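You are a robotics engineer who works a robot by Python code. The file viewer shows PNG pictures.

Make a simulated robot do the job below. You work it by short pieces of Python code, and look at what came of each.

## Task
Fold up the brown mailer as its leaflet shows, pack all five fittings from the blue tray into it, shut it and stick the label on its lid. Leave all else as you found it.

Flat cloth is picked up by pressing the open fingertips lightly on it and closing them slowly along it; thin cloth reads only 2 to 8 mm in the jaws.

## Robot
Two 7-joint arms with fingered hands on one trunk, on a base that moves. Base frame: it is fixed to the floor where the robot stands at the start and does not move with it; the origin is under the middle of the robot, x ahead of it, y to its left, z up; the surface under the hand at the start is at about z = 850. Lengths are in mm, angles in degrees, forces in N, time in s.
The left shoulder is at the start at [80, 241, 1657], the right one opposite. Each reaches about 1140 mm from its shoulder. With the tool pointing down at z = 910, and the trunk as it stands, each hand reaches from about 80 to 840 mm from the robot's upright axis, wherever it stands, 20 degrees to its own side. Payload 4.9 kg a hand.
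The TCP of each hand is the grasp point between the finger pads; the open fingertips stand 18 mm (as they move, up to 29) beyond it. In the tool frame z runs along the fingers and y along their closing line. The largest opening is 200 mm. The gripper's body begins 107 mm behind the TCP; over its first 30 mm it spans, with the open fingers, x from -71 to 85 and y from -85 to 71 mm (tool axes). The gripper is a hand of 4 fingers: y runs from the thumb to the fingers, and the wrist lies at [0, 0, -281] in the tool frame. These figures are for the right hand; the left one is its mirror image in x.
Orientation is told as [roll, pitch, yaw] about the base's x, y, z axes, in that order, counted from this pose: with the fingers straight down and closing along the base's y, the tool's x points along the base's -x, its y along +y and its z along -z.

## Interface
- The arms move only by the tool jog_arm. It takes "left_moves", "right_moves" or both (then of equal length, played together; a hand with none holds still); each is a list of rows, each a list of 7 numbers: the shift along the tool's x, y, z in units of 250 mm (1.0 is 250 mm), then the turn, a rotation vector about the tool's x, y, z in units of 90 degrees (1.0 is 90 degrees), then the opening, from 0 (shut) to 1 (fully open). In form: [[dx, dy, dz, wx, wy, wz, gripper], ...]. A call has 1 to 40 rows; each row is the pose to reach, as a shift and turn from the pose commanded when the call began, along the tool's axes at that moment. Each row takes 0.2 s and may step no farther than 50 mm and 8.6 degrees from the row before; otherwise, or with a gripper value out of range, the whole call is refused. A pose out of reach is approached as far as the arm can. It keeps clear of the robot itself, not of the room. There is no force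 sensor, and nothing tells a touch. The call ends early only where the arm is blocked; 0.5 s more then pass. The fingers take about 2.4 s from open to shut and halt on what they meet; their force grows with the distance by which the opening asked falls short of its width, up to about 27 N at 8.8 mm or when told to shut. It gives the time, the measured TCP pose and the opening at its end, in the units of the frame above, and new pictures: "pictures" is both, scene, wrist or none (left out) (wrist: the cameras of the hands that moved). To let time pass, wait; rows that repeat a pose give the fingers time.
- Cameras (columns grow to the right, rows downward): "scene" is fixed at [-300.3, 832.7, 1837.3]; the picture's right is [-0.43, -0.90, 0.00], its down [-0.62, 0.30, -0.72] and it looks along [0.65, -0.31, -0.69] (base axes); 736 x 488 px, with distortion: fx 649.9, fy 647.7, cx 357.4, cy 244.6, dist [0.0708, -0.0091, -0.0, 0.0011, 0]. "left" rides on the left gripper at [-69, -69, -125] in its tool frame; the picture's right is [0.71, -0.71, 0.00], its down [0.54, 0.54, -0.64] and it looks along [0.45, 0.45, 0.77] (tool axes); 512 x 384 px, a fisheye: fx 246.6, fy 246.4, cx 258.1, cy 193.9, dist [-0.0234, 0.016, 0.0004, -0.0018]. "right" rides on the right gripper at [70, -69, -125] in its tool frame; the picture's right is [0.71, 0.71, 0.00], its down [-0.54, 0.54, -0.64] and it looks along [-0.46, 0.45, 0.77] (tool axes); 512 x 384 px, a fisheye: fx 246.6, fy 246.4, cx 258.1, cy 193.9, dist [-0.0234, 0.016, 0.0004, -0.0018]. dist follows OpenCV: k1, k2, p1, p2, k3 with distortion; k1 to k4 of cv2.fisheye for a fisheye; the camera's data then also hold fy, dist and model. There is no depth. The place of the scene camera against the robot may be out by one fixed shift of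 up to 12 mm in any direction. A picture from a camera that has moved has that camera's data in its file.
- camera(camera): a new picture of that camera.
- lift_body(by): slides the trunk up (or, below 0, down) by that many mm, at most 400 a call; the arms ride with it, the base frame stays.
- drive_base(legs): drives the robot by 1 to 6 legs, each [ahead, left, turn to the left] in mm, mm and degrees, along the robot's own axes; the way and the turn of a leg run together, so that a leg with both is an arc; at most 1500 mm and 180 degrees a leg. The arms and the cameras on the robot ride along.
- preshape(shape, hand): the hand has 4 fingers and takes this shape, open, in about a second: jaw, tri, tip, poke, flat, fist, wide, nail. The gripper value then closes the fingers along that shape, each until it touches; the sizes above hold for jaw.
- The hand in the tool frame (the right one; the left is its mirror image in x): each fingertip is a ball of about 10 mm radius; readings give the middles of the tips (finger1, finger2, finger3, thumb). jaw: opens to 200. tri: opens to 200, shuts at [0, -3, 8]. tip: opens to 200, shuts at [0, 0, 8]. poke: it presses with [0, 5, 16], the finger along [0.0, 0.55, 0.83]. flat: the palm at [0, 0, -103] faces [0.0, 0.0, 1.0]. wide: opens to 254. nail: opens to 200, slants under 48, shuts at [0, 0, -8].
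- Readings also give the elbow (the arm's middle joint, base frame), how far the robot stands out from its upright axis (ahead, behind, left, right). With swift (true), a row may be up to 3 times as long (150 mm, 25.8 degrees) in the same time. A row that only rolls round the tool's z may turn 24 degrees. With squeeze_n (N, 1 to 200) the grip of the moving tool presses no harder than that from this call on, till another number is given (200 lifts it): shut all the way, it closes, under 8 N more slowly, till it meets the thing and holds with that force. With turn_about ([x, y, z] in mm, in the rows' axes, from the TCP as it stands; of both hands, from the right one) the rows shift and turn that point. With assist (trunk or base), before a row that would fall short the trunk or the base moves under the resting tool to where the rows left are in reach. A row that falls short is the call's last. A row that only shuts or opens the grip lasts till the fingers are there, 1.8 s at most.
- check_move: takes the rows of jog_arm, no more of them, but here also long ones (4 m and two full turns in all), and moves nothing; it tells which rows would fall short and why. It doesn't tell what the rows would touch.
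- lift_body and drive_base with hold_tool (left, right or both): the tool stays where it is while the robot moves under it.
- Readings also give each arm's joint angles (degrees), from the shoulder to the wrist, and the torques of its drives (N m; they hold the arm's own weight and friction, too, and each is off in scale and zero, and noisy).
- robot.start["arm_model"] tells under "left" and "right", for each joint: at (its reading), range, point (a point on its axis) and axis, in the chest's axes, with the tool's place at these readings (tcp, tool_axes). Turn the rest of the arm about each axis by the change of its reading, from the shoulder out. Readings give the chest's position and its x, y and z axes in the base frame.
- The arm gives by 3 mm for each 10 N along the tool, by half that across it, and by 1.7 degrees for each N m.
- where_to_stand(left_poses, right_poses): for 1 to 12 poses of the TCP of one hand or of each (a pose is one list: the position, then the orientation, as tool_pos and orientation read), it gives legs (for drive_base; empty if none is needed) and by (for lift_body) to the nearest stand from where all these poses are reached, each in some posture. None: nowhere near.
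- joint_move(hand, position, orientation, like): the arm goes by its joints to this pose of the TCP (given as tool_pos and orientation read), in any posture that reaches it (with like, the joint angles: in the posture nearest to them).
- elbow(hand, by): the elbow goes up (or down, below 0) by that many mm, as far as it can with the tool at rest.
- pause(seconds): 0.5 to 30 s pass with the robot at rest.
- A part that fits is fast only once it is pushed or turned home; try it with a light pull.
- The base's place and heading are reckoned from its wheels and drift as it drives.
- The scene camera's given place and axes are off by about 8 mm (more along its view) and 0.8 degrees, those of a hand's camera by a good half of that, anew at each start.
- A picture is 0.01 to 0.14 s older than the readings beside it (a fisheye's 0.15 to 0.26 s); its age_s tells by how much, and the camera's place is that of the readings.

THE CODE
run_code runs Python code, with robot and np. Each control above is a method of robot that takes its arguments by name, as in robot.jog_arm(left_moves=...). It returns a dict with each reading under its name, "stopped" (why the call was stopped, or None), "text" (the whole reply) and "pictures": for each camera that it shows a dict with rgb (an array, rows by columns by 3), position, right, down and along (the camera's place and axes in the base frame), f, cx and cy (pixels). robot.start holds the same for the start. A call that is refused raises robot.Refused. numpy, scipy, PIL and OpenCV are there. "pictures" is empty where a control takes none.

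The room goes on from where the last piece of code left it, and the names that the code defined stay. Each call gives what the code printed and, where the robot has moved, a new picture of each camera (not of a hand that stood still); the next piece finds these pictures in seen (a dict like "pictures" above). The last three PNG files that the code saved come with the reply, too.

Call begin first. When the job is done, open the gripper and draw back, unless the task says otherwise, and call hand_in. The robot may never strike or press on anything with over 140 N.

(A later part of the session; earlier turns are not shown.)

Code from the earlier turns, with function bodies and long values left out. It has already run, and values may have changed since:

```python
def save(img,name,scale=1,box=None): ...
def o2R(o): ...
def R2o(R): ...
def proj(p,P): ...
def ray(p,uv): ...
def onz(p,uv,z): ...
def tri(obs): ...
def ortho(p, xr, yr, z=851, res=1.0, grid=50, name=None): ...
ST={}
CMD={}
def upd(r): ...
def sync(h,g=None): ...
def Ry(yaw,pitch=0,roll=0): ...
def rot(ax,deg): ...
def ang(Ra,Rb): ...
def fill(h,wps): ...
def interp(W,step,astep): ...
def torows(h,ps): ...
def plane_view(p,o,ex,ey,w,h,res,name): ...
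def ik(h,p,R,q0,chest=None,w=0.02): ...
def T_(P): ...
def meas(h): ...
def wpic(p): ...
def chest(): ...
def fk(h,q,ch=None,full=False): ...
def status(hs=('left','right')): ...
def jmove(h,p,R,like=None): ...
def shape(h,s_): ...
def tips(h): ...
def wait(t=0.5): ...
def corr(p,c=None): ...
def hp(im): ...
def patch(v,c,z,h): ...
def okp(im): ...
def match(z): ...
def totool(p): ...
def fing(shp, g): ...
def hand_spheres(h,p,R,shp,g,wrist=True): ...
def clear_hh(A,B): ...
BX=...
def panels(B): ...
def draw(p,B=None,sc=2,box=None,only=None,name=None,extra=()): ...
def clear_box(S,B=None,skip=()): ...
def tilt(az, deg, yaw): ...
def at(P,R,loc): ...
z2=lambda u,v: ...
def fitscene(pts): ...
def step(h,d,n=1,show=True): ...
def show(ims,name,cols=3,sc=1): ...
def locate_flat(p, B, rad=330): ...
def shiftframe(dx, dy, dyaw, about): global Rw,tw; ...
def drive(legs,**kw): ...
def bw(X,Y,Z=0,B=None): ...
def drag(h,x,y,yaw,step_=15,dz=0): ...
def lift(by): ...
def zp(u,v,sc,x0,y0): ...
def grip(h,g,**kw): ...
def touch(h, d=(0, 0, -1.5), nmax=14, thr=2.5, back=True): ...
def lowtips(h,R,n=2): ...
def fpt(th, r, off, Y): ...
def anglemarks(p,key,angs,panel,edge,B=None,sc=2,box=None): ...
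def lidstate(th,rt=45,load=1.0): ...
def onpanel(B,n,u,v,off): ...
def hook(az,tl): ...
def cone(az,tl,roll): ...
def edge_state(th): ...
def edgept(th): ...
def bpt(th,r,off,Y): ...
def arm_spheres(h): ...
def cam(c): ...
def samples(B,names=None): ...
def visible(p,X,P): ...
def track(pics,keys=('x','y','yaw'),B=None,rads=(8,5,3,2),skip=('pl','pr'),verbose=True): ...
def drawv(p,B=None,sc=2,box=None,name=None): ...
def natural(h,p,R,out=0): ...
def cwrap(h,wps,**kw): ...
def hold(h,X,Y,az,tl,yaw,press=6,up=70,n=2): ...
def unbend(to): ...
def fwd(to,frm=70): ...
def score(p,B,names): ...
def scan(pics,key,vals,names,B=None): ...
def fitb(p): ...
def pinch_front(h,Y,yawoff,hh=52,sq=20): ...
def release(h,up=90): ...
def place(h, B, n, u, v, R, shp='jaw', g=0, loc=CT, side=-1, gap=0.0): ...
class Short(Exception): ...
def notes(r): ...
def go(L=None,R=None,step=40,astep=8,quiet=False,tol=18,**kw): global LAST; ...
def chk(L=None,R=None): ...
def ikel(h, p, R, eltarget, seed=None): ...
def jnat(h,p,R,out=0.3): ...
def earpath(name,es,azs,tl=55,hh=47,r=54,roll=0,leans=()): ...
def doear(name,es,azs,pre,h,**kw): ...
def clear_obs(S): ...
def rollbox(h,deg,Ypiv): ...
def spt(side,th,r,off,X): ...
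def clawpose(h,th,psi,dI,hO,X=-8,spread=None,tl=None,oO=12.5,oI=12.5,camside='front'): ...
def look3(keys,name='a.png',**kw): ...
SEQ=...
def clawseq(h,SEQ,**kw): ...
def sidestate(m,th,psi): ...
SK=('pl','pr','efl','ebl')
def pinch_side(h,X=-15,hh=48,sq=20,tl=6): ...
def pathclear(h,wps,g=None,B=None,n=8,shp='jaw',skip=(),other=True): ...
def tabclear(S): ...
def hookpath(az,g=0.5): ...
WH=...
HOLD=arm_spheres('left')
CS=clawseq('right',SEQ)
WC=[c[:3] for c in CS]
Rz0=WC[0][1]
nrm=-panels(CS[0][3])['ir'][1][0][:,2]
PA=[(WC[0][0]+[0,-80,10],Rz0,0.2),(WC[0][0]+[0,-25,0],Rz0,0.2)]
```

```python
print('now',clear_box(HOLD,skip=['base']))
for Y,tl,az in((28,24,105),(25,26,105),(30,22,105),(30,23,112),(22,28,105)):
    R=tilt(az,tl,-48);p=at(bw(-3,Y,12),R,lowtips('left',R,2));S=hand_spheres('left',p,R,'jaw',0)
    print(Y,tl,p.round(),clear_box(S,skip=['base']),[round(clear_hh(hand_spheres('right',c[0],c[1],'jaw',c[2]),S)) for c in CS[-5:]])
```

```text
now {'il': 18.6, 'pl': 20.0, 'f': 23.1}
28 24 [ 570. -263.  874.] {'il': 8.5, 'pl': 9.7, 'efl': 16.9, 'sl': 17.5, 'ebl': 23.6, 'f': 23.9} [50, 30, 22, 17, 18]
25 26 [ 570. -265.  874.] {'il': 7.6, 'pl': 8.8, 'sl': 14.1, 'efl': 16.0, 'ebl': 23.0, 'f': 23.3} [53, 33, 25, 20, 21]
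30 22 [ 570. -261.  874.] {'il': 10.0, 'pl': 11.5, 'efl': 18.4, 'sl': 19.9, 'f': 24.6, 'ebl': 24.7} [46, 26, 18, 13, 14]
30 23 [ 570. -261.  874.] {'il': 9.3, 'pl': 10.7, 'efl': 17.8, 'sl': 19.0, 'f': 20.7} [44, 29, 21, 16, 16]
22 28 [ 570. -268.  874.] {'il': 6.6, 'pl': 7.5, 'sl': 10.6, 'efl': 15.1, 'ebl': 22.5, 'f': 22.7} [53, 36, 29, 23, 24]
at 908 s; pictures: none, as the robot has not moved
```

```python
pL,RL,_=CMD['left']
cwrap('left',[(pL+[0,0,75],RL)],step=20,quiet=True)
cwrap('right',[(CMD['right'][0]+[0,-55,45],)],quiet=True)
lift(-45);status()
R=tilt(105,26,-48);p=at(bw(-3,25,12),R,lowtips('left',R,2))
pathclear('left',[(p+[0,0,25],R),(p,R)],skip=['base'])
hold('left',-3,25,105,26,-48,press=7,up=25)
HOLD=arm_spheres('left')
PA=[(WC[0][0]+[0,-75,25],Rz0,0.2),(WC[0][0]+[0,-25,0],Rz0,0.2)]
pathclear('right',PA+WC[:1]);chk(R=PA+WC)
_=look3(['x','y','yaw','sr'],skip=SK)
```

```text
left pos [ 566.5 -265.7  895. ] ori [ -9.2 -17.6 -46.5] w 0.0 err [0. 0. 0.] aerr 0.0 J [-45  10  20  89  12 -86  67] elb [ 157.    2. 1142.]
right pos [ 562.7 -590.7 1017.7] ori [ 60.    0.  -16.9] w 98.7 err [0. 0. 0.] aerr 0.0 J [  65   20  -29   78   69 -110  -96] elb [ 162. -566. 1164.]
[ 570. -266.  899.] {'il': 19.9, 'pl': 21.1} other 210 zmin 875 obs 287
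[ 570. -266.  874.] {'il': 8.8, 'pl': 9.9, 'efl': 17.1, 'sl': 15.0, 'f': 23.3, 'ebl': 24.1} other 224 zmin 853 obs 281
left touch after 6 err [-0.7 -0.5  3.9] tipz [872.2 865.8 863.  869.4]
left pos [ 570.3 -266.   875.3] ori [-12.6 -23.4 -45.4] w 0.0 err [ 0.1  0.4 10.9] aerr 0.4 J [-43   8  21  86  18 -78  63] elb [ 154.   11. 1138.]
[ 571. -585.  959.] {} other 228 zmin 919 obs 628
[ 571. -535.  934.] {'ir': 23.7} other 205 zmin 894 obs 580
[ 571. -510.  934.] {'ir': 2.3} other 182 zmin 894 obs 558
every row is in reach
{'x': 575.4, 'y': -289.3, 'yaw': 0.9, 'sr': 56.7} n 783 med 0.53
at 917 s; pictures: scene, right, left, a.png
```

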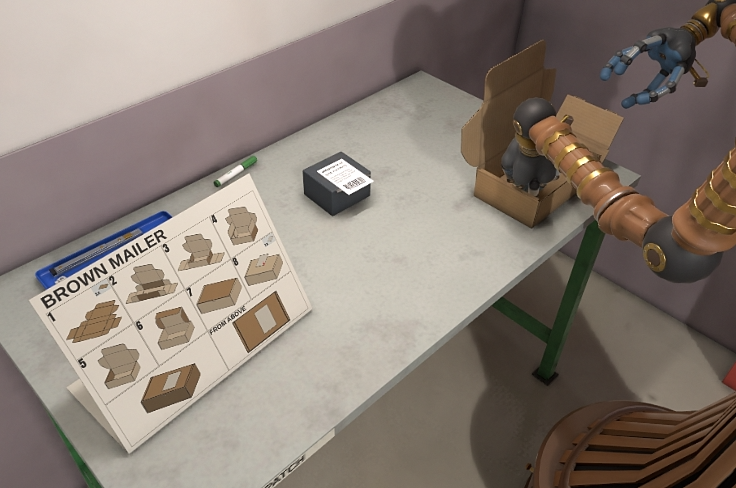

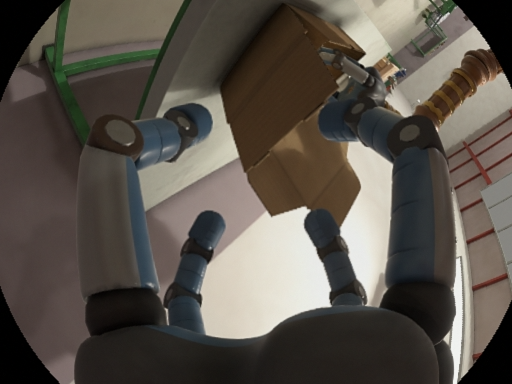

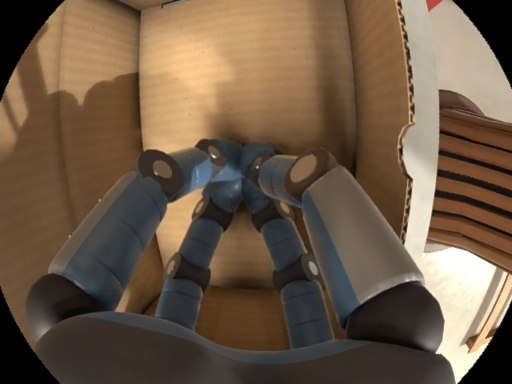

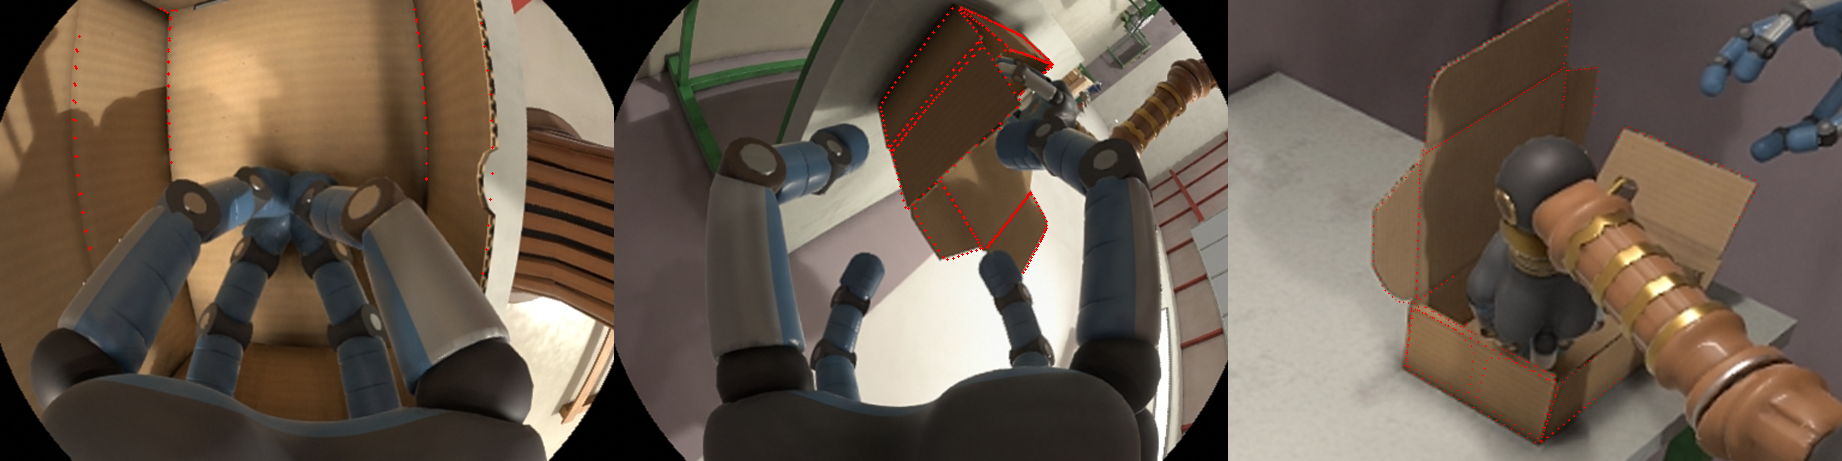

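```python
CS=clawseq('right',SEQ);WC=[c[:3] for c in CS]
cwrap('right',[(CMD['right'][0]+[0,-15,-20],None,0.2)],quiet=True);grip('right',0.2)
cwrap('right',PA,step=20)
cwrap('right',WC[:4],step=7);wait(0.6)
BX.update(sidestate('r',88,30))
_=look3(['sr','ir','x','y','yaw'],skip=SK);status(['left'])
```

```text
right width 39.6
right pos [ 571.7 -535.1  936.4] ori [ 59.9  40.9 -19.7] w 39.6 err [ 0.5 -0.4  2.8] aerr 0.3 J [  51   31  -30   44   74 -109  -75] elb [ 247. -594. 1208.]
right pos [ 569.1 -428.6  953.8] ori [ 59.4  40.9 -20.1] w 95.7 err [-0.4 -0.4  2.7] aerr 0.4 J [  49   19  -30   65   72 -107  -62] elb [ 201. -530. 1162.]
{'sr': 87.5, 'ir': 6.8, 'x': 575.0, 'y': -289.7, 'yaw': 1.1} n 637 med 0.57
left pos [ 570.4 -266.2  875.3] ori [-12.6 -23.3 -45.4] w 0.0 err [ 0.2  0.2 10.9] aerr 0.3 J [-43   8  21  87  18 -78  63] elb [ 153.   14. 1133.]
at 926 s; pictures: scene, right, a.png
```

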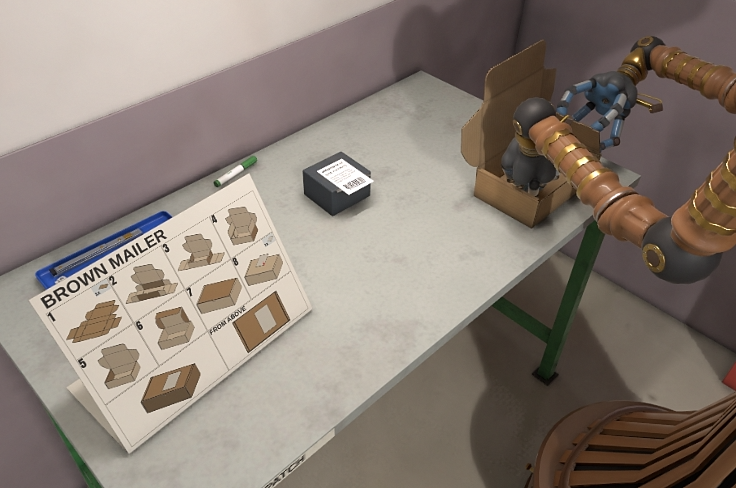

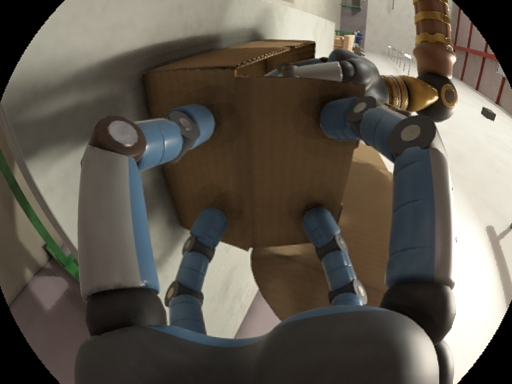

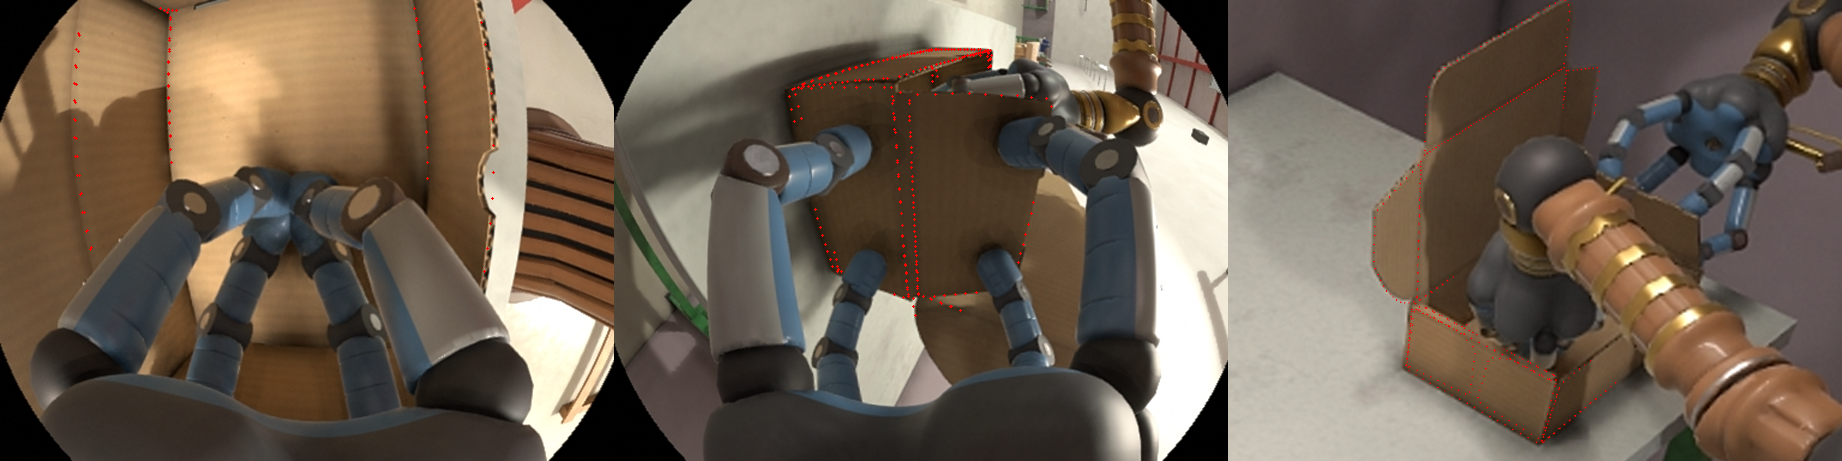

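```python
cwrap('right',WC[4:6],step=6,astep=4);wait(0.6)
BX.update(sidestate('r',90,75))
_=look3(['sr','ir','x','y','yaw'],skip=SK);status(['left'])
```

```text
right pos [ 570.4 -403.7  934.3] ori [ 35.2  29.8 -34.8] w 98.6 err [ 1.3 -2.2  1.9] aerr 0.5 J [  49   13  -34   84   52 -104  -53] elb [ 169. -492. 1146.]
{'sr': 90.3, 'ir': 18.4, 'x': 574.1, 'y': -292.4, 'yaw': 1.2} n 674 med 0.58
left pos [ 570.5 -266.2  875.3] ori [-12.6 -23.3 -45.4] w 0.0 err [ 0.3  0.2 10.9] aerr 0.3 J [-43   8  21  87  18 -78  63] elb [ 153.   14. 1133.]
at 928 s; pictures: scene, right, a.png
```

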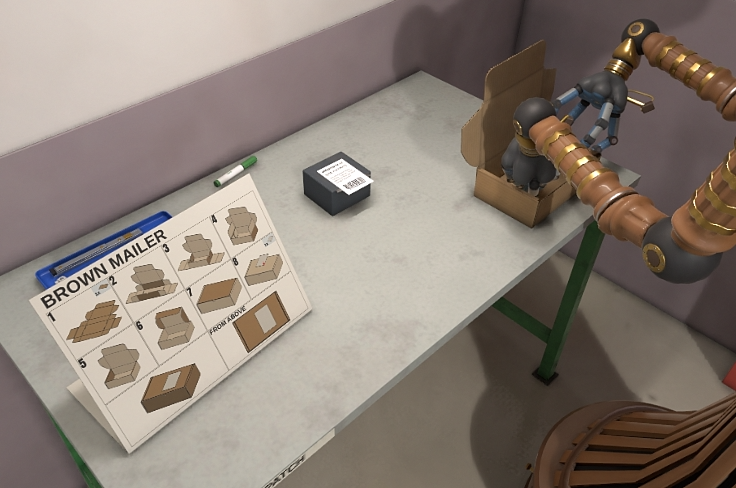

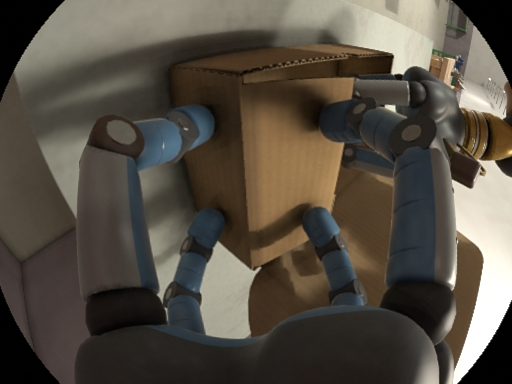

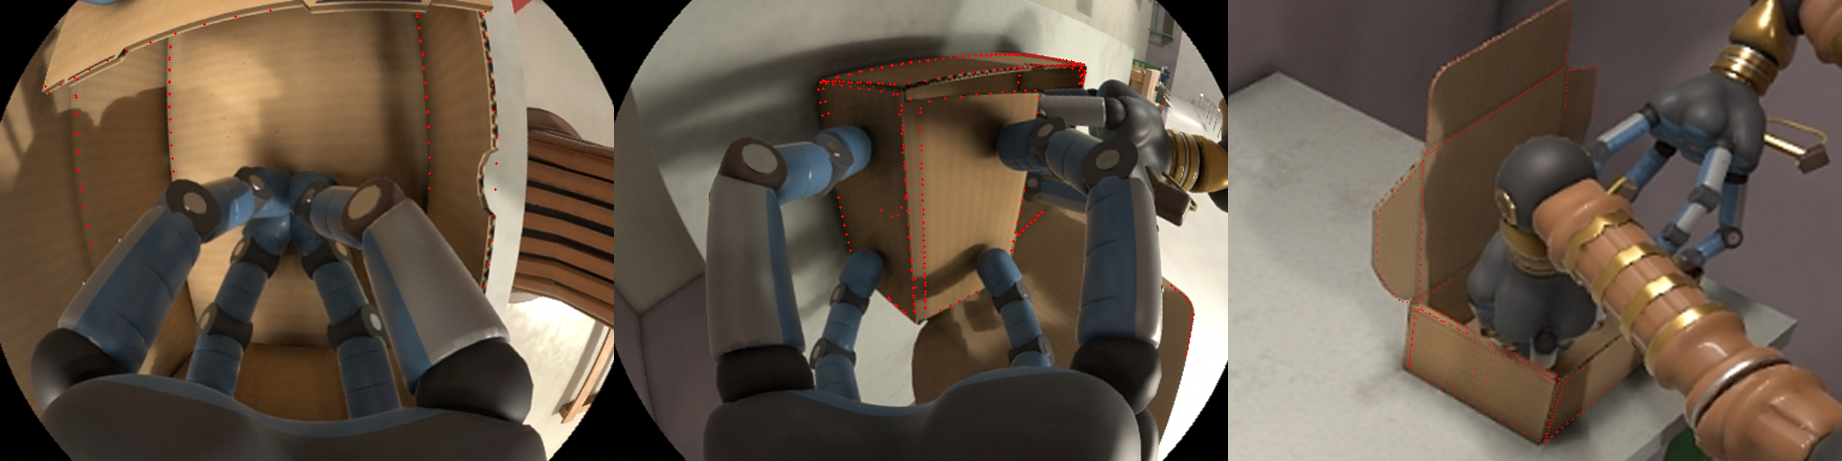

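```python
print(ST['right_gripper_width'],ST['right_fingertips'])
cwrap('right',WC[6:7],step=6,astep=4);wait(0.4)
pL_=cam('left');pR_=cam('right');print(ST['right_gripper_width'],ST['right_fingertips'])
show([pL_['rgb'],pR_['rgb']],'b.png',2,1.5)
```

```text
99.8 [[60.3, 0.0, 9.0], [1.2, 56.8, 7.2], [-59.0, -2.5, 7.9], [0.0, -58.1, 7.9]]
right pos [ 569.6 -397.4  924.9] ori [ 24.9  22.4 -39.2] w 97.9 err [ 0.6 -0.6  1.2] aerr 0.4 J [  48   10  -37   90   40 -103  -49] elb [ 162. -474. 1139.]
Traceback (most recent call last):
  File "code114", line 2, in <module>
    cwrap('right',WC[6:7],step=6,astep=4);wait(0.4)
                                          ~~~~^^^^^
  File "code13", line 32, in wait
    def wait(t=0.5): return upd(robot.pause(seconds=t))
                                ~~~~~~~~~~~^^^^^^^^^^^
Refused: 0.4 is not a number from 0.5 to 30
at 930 s; pictures: scene, right
```

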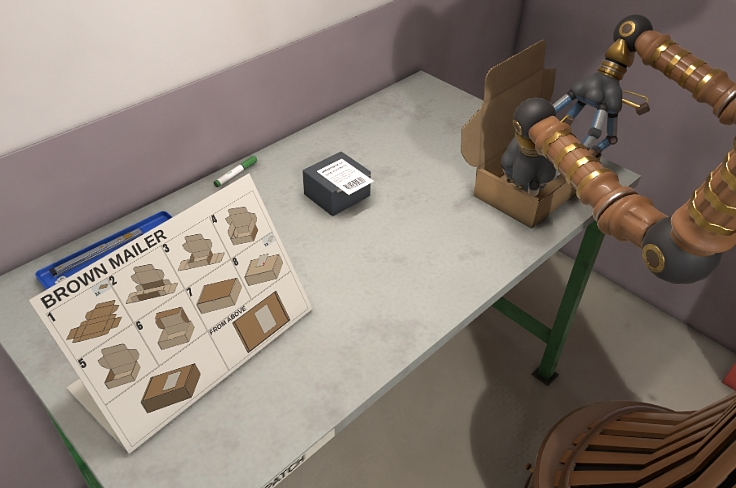

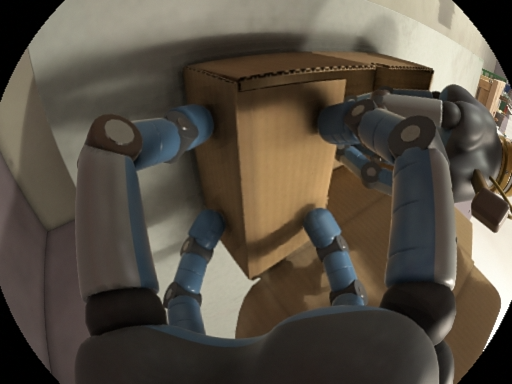

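```python
print([round(c[2],2) for c in WC])
cwrap('right',WC[7:8],step=6,astep=4);wait(0.5)
print(ST['right_gripper_width'],ST['right_fingertips'])
BX.update(sidestate('r',90,112))
_=look3(['sr','ir','x','y','yaw'],skip=SK);status(['left'])
```

```text
[0.2, 0.27, 0.37, 0.48, 0.58, 0.56, 0.51, 0.45, 0.37, 0.29, 0.21, 0.13]
right pos [ 568.5 -396.3  914.6] ori [ 15.7  14.9 -42.1] w 88.6 err [-0.4 -1.   1.5] aerr 0.3 J [  48   10  -44   94   29 -102  -45] elb [ 157. -467. 1137.]
85.6 [[49.2, -0.2, 7.0], [0.7, 48.7, 7.4], [-51.0, -0.1, 7.3], [0.8, -52.3, 8.2]]
{'sr': 90.7, 'ir': 29.1, 'x': 574.5, 'y': -292.6, 'yaw': 1.2} n 649 med 0.52
left pos [ 570.5 -266.2  875.3] ori [-12.6 -23.4 -45.4] w 0.0 err [ 0.3  0.2 10.9] aerr 0.4 J [-43   8  21  87  18 -78  63] elb [ 152.   14. 1133.]
at 931 s; pictures: scene, right, a.png
```

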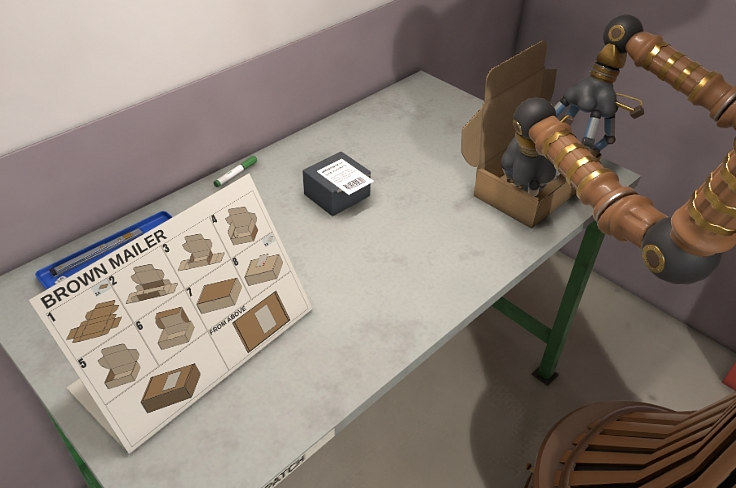

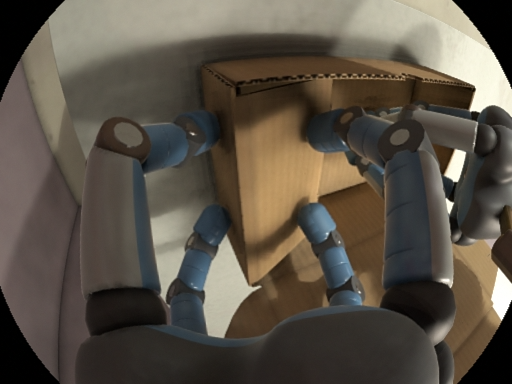

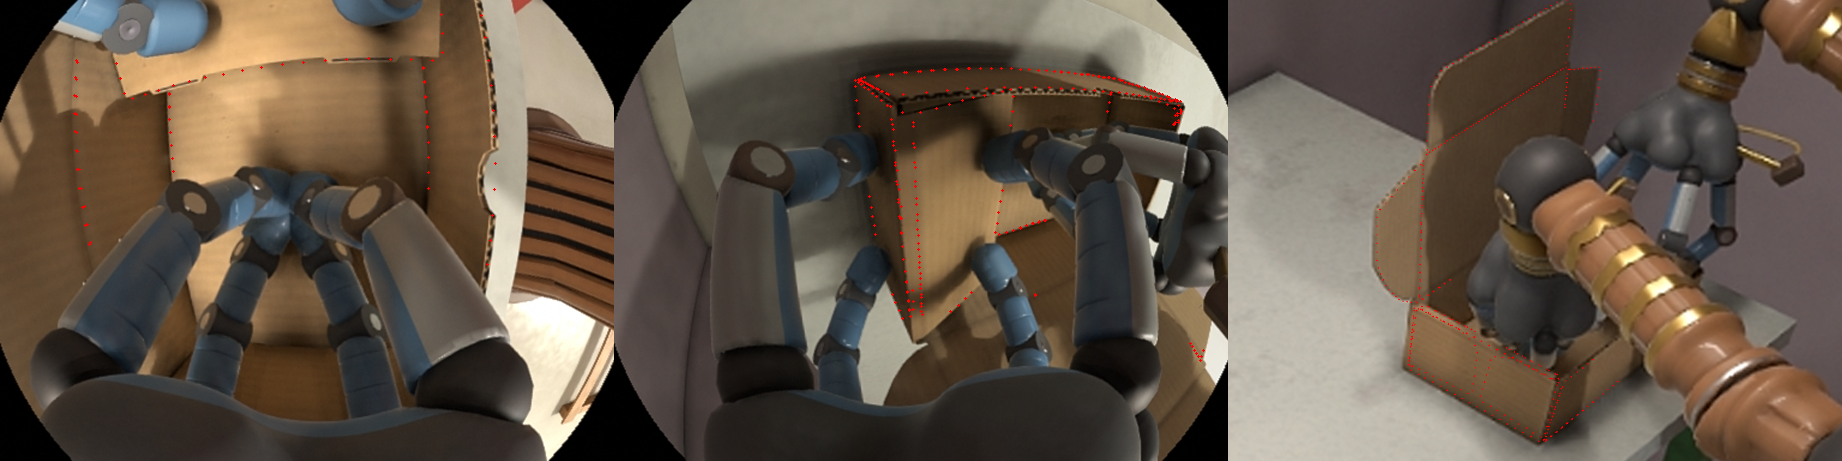

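```python
cwrap('right',WC[8:9],step=5,astep=3);wait(0.5)
print(ST['right_gripper_width'],ST['right_fingertips'])
cwrap('right',WC[9:10],step=4,astep=3);wait(0.5)
print(ST['right_gripper_width'],ST['right_fingertips'])
BX.update(sidestate('r',90,145))
pl_,pr_,sc=cam('left'),cam('right'),cam('scene');print(scan([pl_,pr_],'ir',np.arange(20,80,2.),['ir']))
_=look3(['sr','ir','x','y','yaw'],skip=SK);status(['left'])
```

```text
right pos [ 568.6 -397.   907.4] ori [  8.9   8.6 -43.3] w 77.5 err [-0.4  1.3  3.1] aerr 0.3 J [  46    9  -46   96   19 -102  -42] elb [ 157. -459. 1137.]
77.5 [[44.2, -0.1, 5.5], [0.1, 44.6, 6.9], [-44.7, -0.9, 6.4], [0.1, -46.8, 6.5]]
right pos [ 568.6 -401.6  901.2] ori [  5.4   5.3 -44.2] w 76.4 err [-0.4  0.7  2.2] aerr 0.4 J [  45    9  -48   96   14 -102  -41] elb [ 156. -456. 1134.]
76.9 [[44.2, -0.1, 5.5], [-0.4, 44.5, 5.9], [-42.9, -0.1, 5.4], [0.5, -46.1, 6.5]]
50.0
{'sr': 89.7, 'ir': 49.7, 'x': 574.7, 'y': -292.7, 'yaw': 1.2} n 576 med 0.55
left pos [ 570.6 -266.2  875.3] ori [-12.6 -23.4 -45.4] w 0.0 err [ 0.4  0.2 10.9] aerr 0.4 J [-43   8  21  87  18 -78  63] elb [ 152.   14. 1133.]
at 937 s; pictures: scene, right, a.png
```

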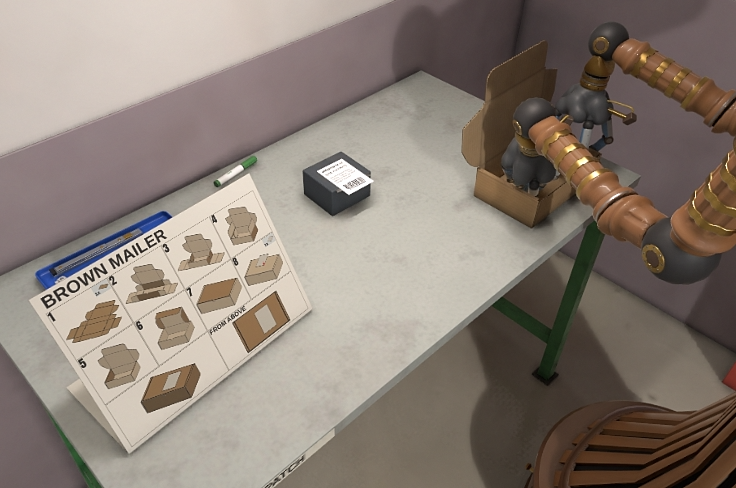

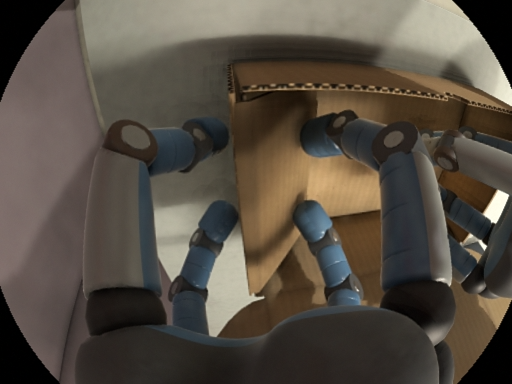

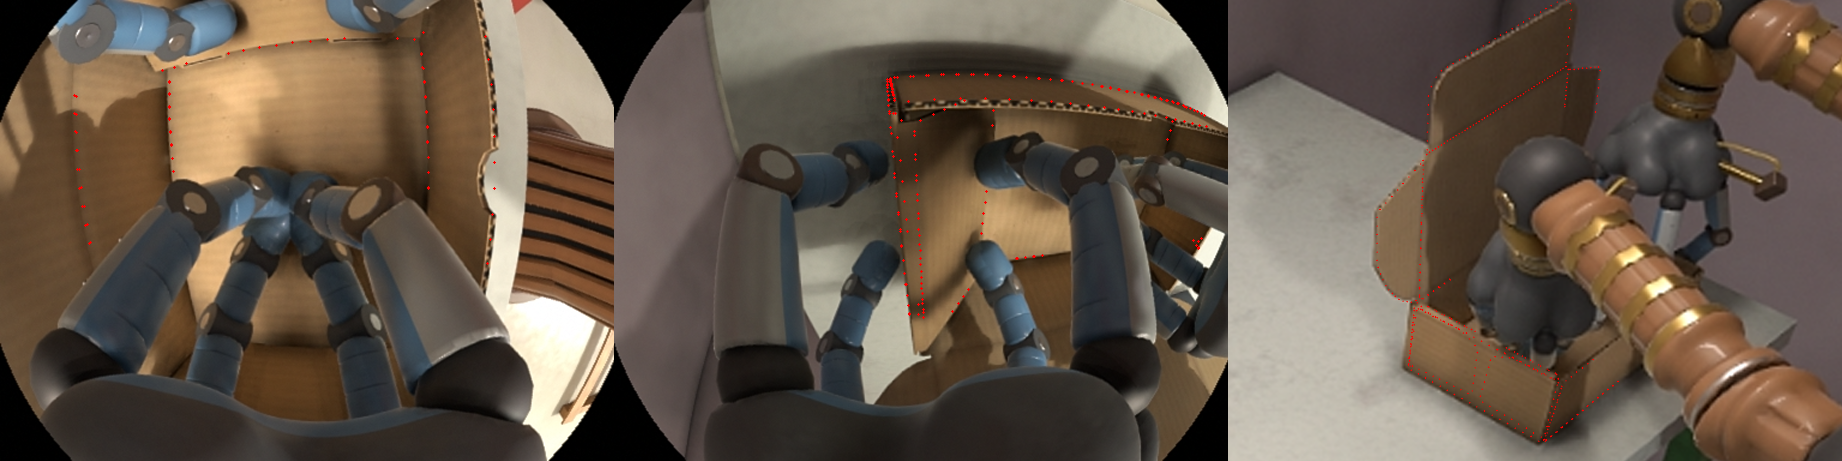

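```python
CS=clawseq('right',SEQ);WC=[c[:3] for c in CS]
gk=CMD['right'][2]
cwrap('right',[(w[0],w[1],gk) for w in WC[10:]],step=4,astep=3);wait(0.5)
print(ST['right_gripper_width'],ST['right_fingertips'])
def rawgrip(h,g,n=1,**kw):
    r=upd(robot.jog_arm(**{h+'_moves':[[0,0,0,0,0,0,g]]*n},**kw));CMD[h][2]=g;print(g,r['stopped'],ST[h+'_gripper_width'],ST[h+'_fingertips']);return r
rawgrip('right',0.41);rawgrip('right',0.1,2);wait(0.5)
print(ST['right_gripper_width']);status(['right'])
BX.update(sidestate('r',90,170))
_=look3(['sr','ir','x','y','yaw'],skip=SK)
```

```text
right pos [ 569.2 -414.7  896.3] ori [  0.6   0.8 -43.9] w 76.4 err [-0.   1.2  2.6] aerr 0.2 J [  44    9  -49   96    8 -102  -40] elb [ 158. -451. 1135.]
76.4 [[45.3, 0.3, 6.5], [0.4, 43.7, 5.5], [-42.9, -0.1, 5.4], [0.5, -46.1, 6.5]]
0.41 None 82.9 [[51.9, 1.0, 8.9], [0.2, 51.7, 7.4], [-49.9, -0.2, 8.1], [-0.5, -50.9, 8.0]]
0.1 None 51.8 [[44.4, 1.5, 6.7], [1.0, 44.9, 6.6], [-23.9, -0.2, 5.1], [0.4, -25.1, 5.8]]
51.8
right pos [ 569.  -415.3  895.6] ori [  0.5   0.8 -43.9] w 51.8 err [-0.3  0.7  1.9] aerr 0.2 J [  44    9  -49   96    8 -102  -40] elb [ 158. -451. 1135.]
{'sr': 89.5, 'ir': 81.2, 'x': 574.6, 'y': -292.1, 'yaw': 1.4} n 561 med 0.58
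at 948 s; pictures: scene, right, a.png
```

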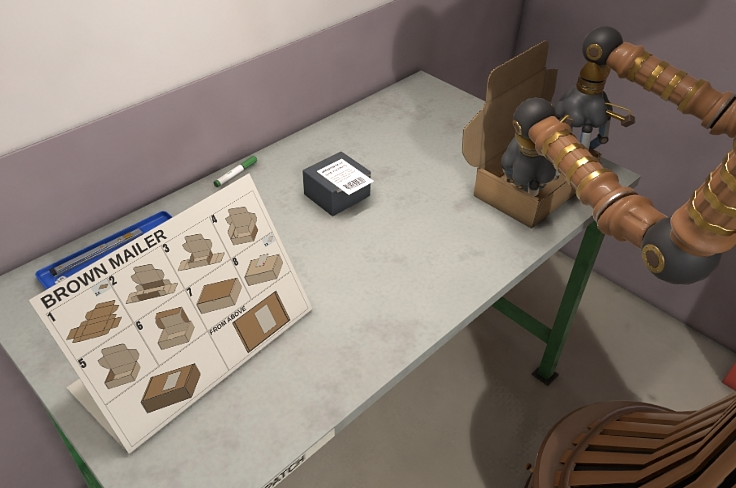

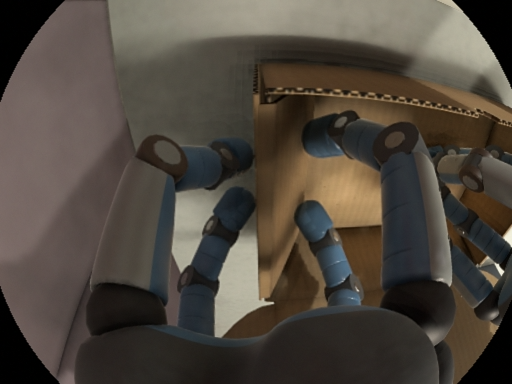

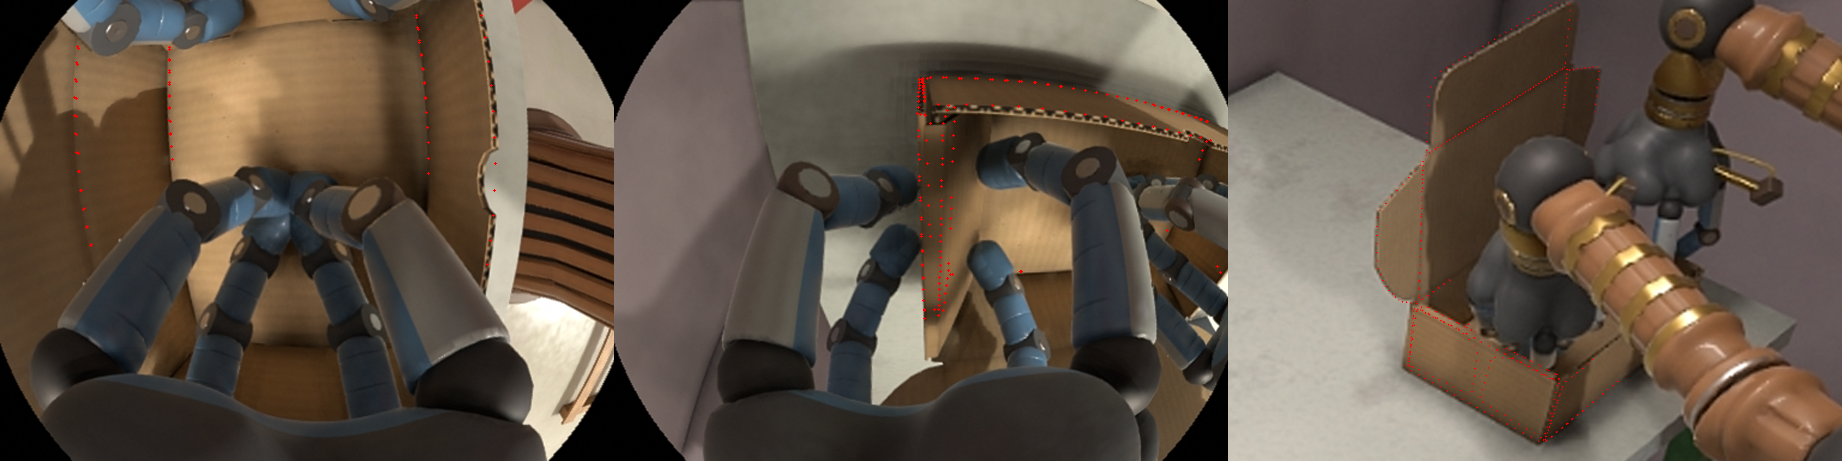

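```python
rawgrip('right',0.0,3);wait(0.5)
print(ST['right_gripper_width'],ST['right_fingertips']);status(['right'])
pL_=cam('left');pR_=cam('right')
show([pL_['rgb'],pR_['rgb']],'b.png',2,1.5)
```

```text
0.0 None 51.8 [[44.4, 1.5, 6.7], [1.0, 44.9, 6.6], [-23.9, -0.2, 5.1], [0.4, -25.1, 5.8]]
51.8 [[44.4, 1.5, 6.7], [1.0, 44.9, 6.6], [-23.9, -0.2, 5.1], [0.4, -25.1, 5.8]]
right pos [ 569.1 -415.3  895.5] ori [  0.5   0.8 -43.9] w 51.8 err [-0.2  0.6  1.8] aerr 0.2 J [  44    9  -49   96    8 -102  -40] elb [ 158. -451. 1135.]
at 956 s; pictures: scene, b.png
```

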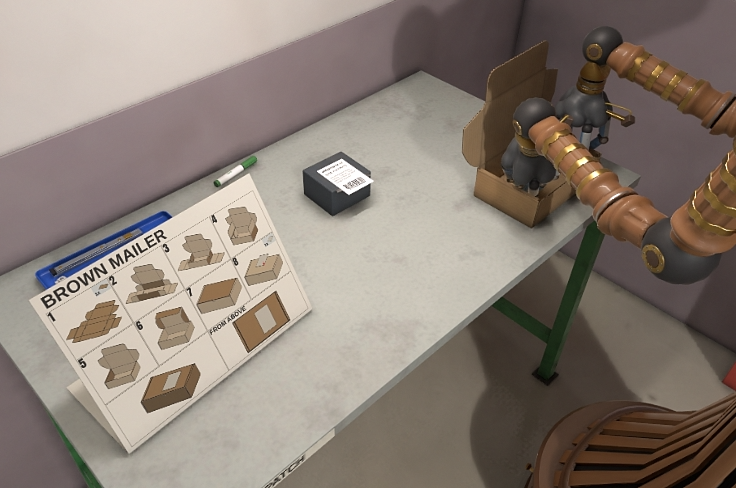

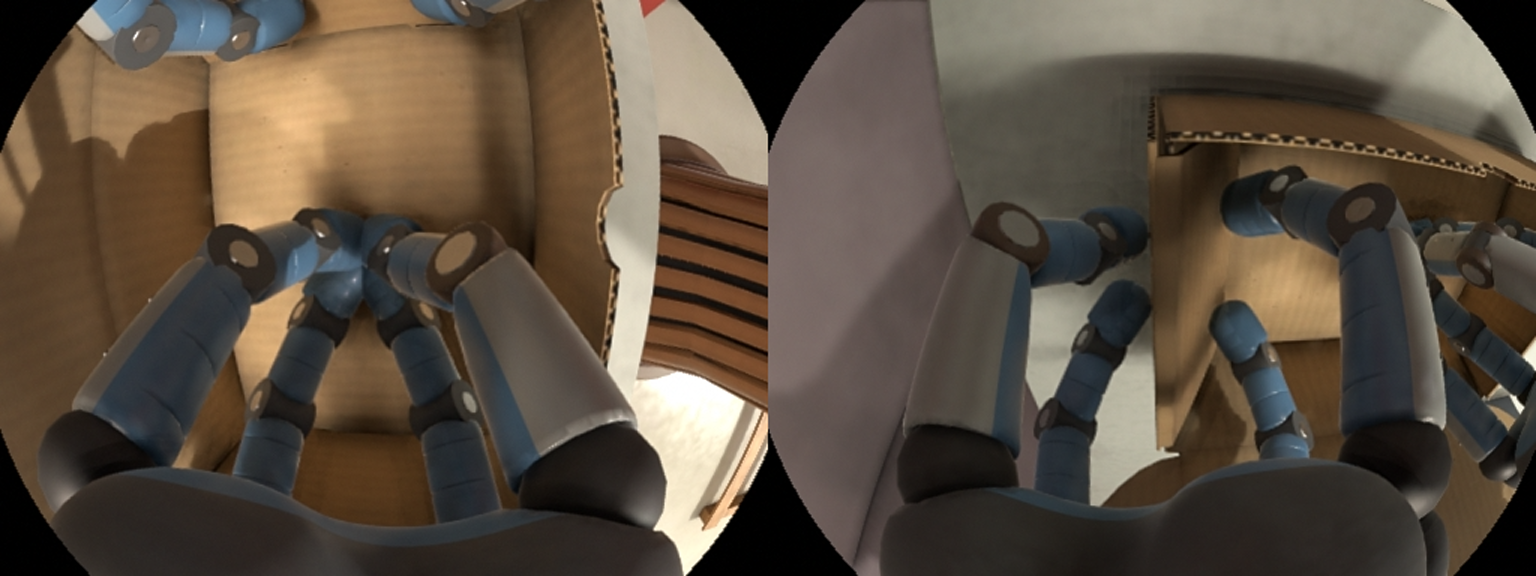

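```python
for i in range(3):
    step('right',[0,-2.5,-0.5],1);print(ST['right_gripper_width'],ST['right_fingertips'])
wait(0.5)
pL_=cam('left');pR_=cam('right')
show([pL_['rgb'],pR_['rgb']],'b.png',2,1.5)
```

```text
[ 569.3 -418.4  893.2] err [0.1 2.3 0.5] a 0.2 tipz [888.4 887.6 888.3 887.6] tq [-0.2 16.2  0.2  9.1 -1.   0.   0.2]
51.8 [[44.9, 0.7, 5.9], [1.0, 44.9, 6.6], [-23.9, -0.2, 5.1], [0.4, -25.1, 5.8]]
[ 569.3 -420.9  892.7] err [0.3 3.1 1. ] a 0.3 tipz [888.2 889.6 890.8 890. ] tq [ 2.  19.   1.6  7.4 -2.1 -0.2  0.1]
43.0 [[37.7, 1.3, 6.1], [1.4, 37.9, 4.6], [-15.2, -1.0, 2.6], [0.1, -15.5, 3.5]]
[ 569.3 -423.4  892.2] err [-0.6  5.3  1.2] a 0.6 tipz [889.1 889.3 892.  891.7] tq [ 3.6 19.6  3.3  7.2 -2.9 -0.5  0.1]
43.1 [[37.0, 2.8, 5.1], [3.0, 37.1, 4.7], [-13.2, -1.1, 1.1], [0.1, -13.6, 1.5]]
at 961 s; pictures: scene, right, b.png
```

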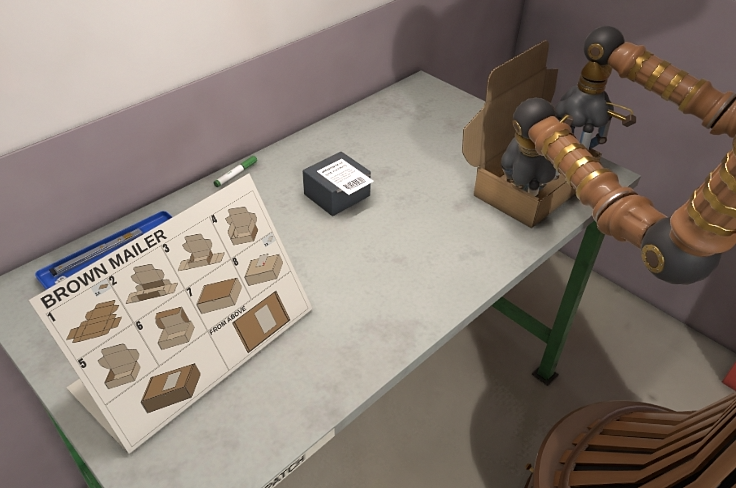

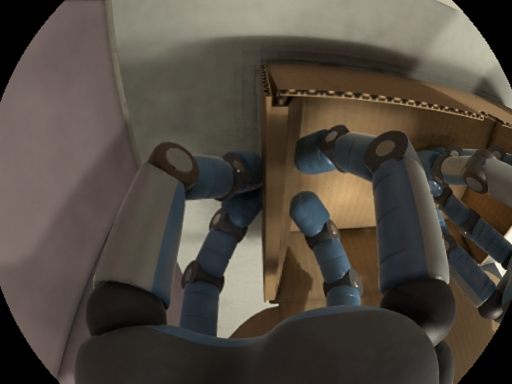

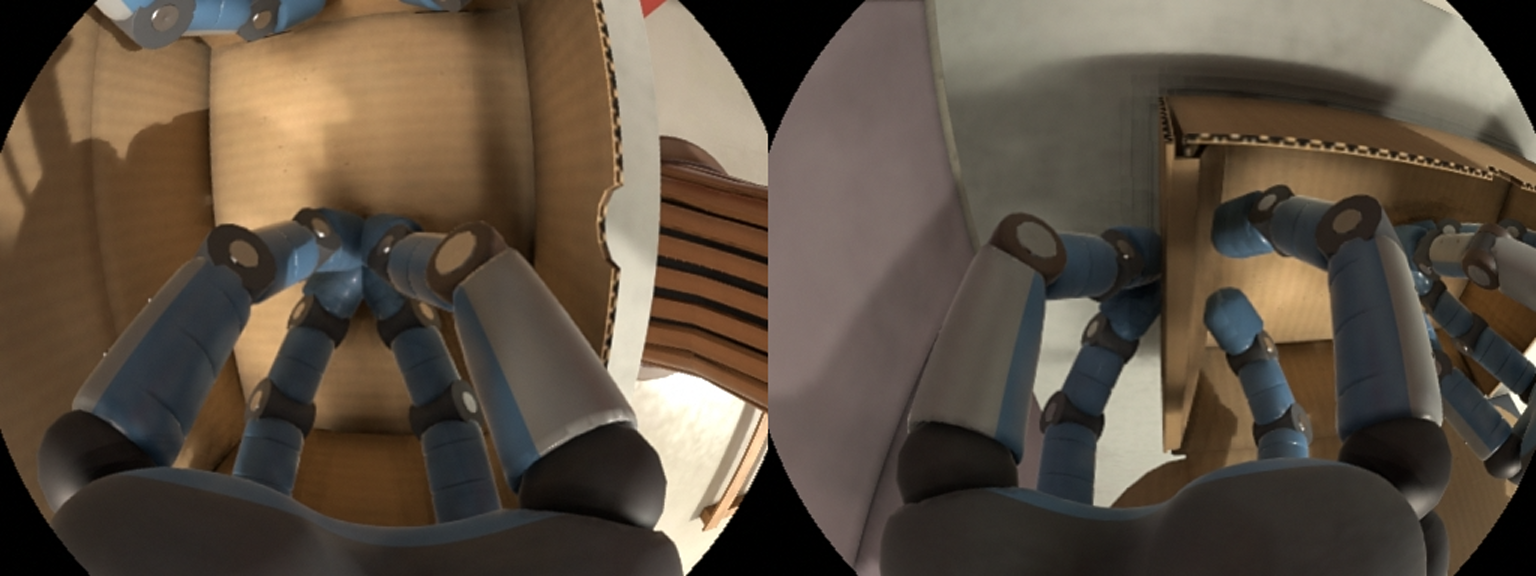

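```python
for i in range(4):
    step('right',[0,2.5,-0.7],1);print(ST['right_gripper_width'],ST['right_fingertips'])
wait(0.5);print(ST['right_gripper_width'],ST['right_fingertips'])
pL_=cam('left');pR_=cam('right')
show([pL_['rgb'],pR_['rgb']],'b.png',2,1.5)
```

```text
[ 569.3 -420.9  891.5] err [-0.1  1.8  2.2] a 0.4 tipz [892.2 892.5 893.5 892.4] tq [-0.2 18.1  0.2  9.2 -1.2  0.1  0.2]
40.1 [[27.9, 3.8, 2.0], [3.7, 28.0, 1.6], [-10.9, 0.1, 0.0], [-0.7, -11.9, 1.1]]
[ 569.3 -418.4  890.8] err [0.8 0.1 1.8] a 0.3 tipz [890.8 891.6 892.5 890.1] tq [-1.9 17.1 -1.6 10.1  0.   0.5  0.2]
39.8 [[27.3, 3.7, 2.3], [4.1, 26.5, 1.3], [-12.1, -2.2, -0.1], [0.5, -13.2, 2.4]]
[ 569.3 -415.9  890.1] err [ 0.8 -1.4  2.8] a 0.2 tipz [892.4 892.2 892.8 892.5] tq [-3.6 13.6 -3.3 10.8  1.   0.3  0.1]
39.8 [[27.0, 2.6, 0.9], [2.3, 25.5, 1.0], [-12.1, -2.2, -0.1], [0.0, -13.0, 0.3]]
[ 569.3 -413.4  889.4] err [ 1.  -3.4  3.4] a 0.2 tipz [892.3 892.4 892.7 892.4] tq [-5.4 13.6 -5.   9.9  2.2  0.5  0.2]
40.0 [[27.0, 2.6, 0.9], [3.7, 24.4, 0.7], [-11.4, -2.6, -0.1], [0.0, -13.0, 0.3]]
40.1 [[25.9, 1.8, 0.8], [3.7, 24.4, 0.7], [-11.4, -2.6, -0.1], [0.0, -13.0, 0.3]]
at 965 s; pictures: scene, b.png
```

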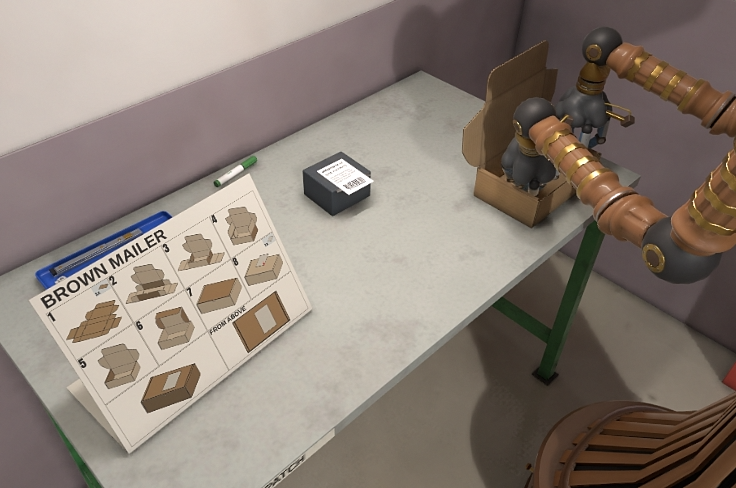

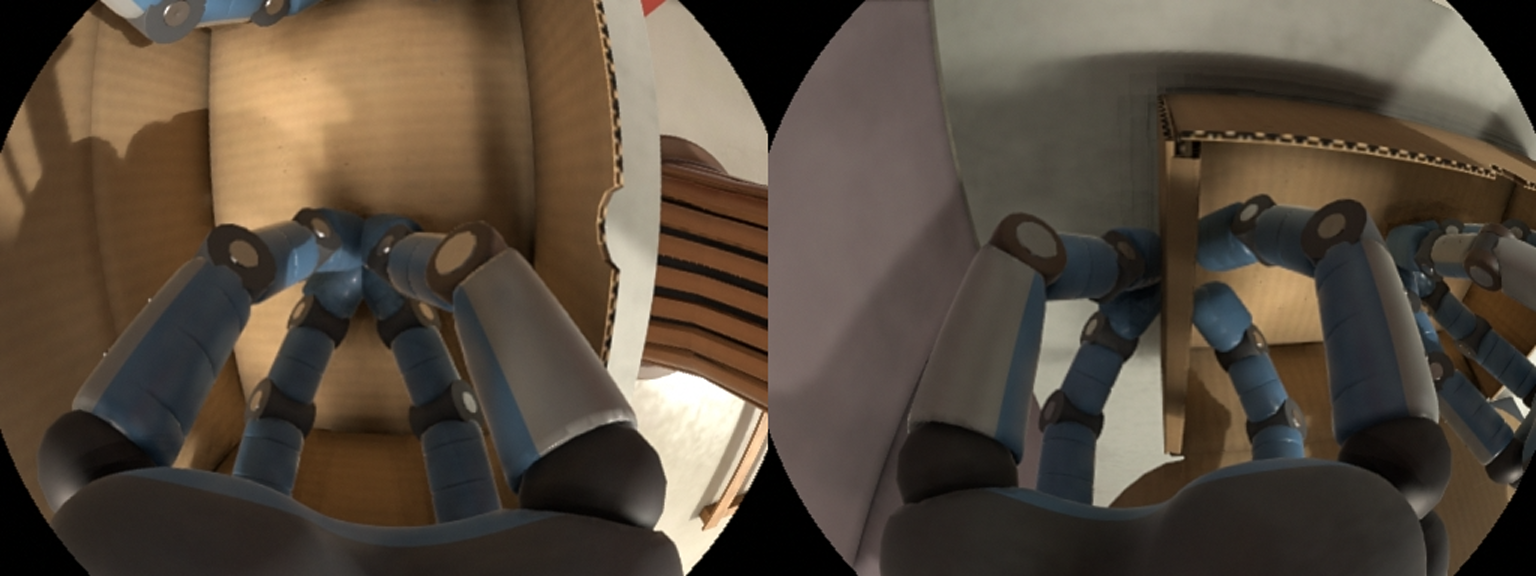

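```python
step('right',[0,-3,1.5],1)
grip('right',0.4);wait(1.5)
BX.update(sr=90,pr=90,ir=90)
pL_=cam('left');pR_=cam('right')
show([pL_['rgb'],pR_['rgb']],'b.png',2,1.5)
track([pL_,pR_,cam('scene')],['x','y','yaw','f','b','sr'],skip=SK+('efr','ebr'))
```

```text
[ 569.3 -416.4  890.9] err [ 0.8 -2.6  0.9] a 0.3 tipz [891.4 891.3 891.6 890. ] tq [-3.4 15.4 -3.2 11.6  1.1  0.4  0.2]
right width 81.4
{'x': 574.7, 'y': -291.9, 'yaw': 1.2, 'f': 88.9, 'b': 87.4, 'sr': 89.3} n 529 med 0.54
at 969 s; pictures: scene, right, b.png
```

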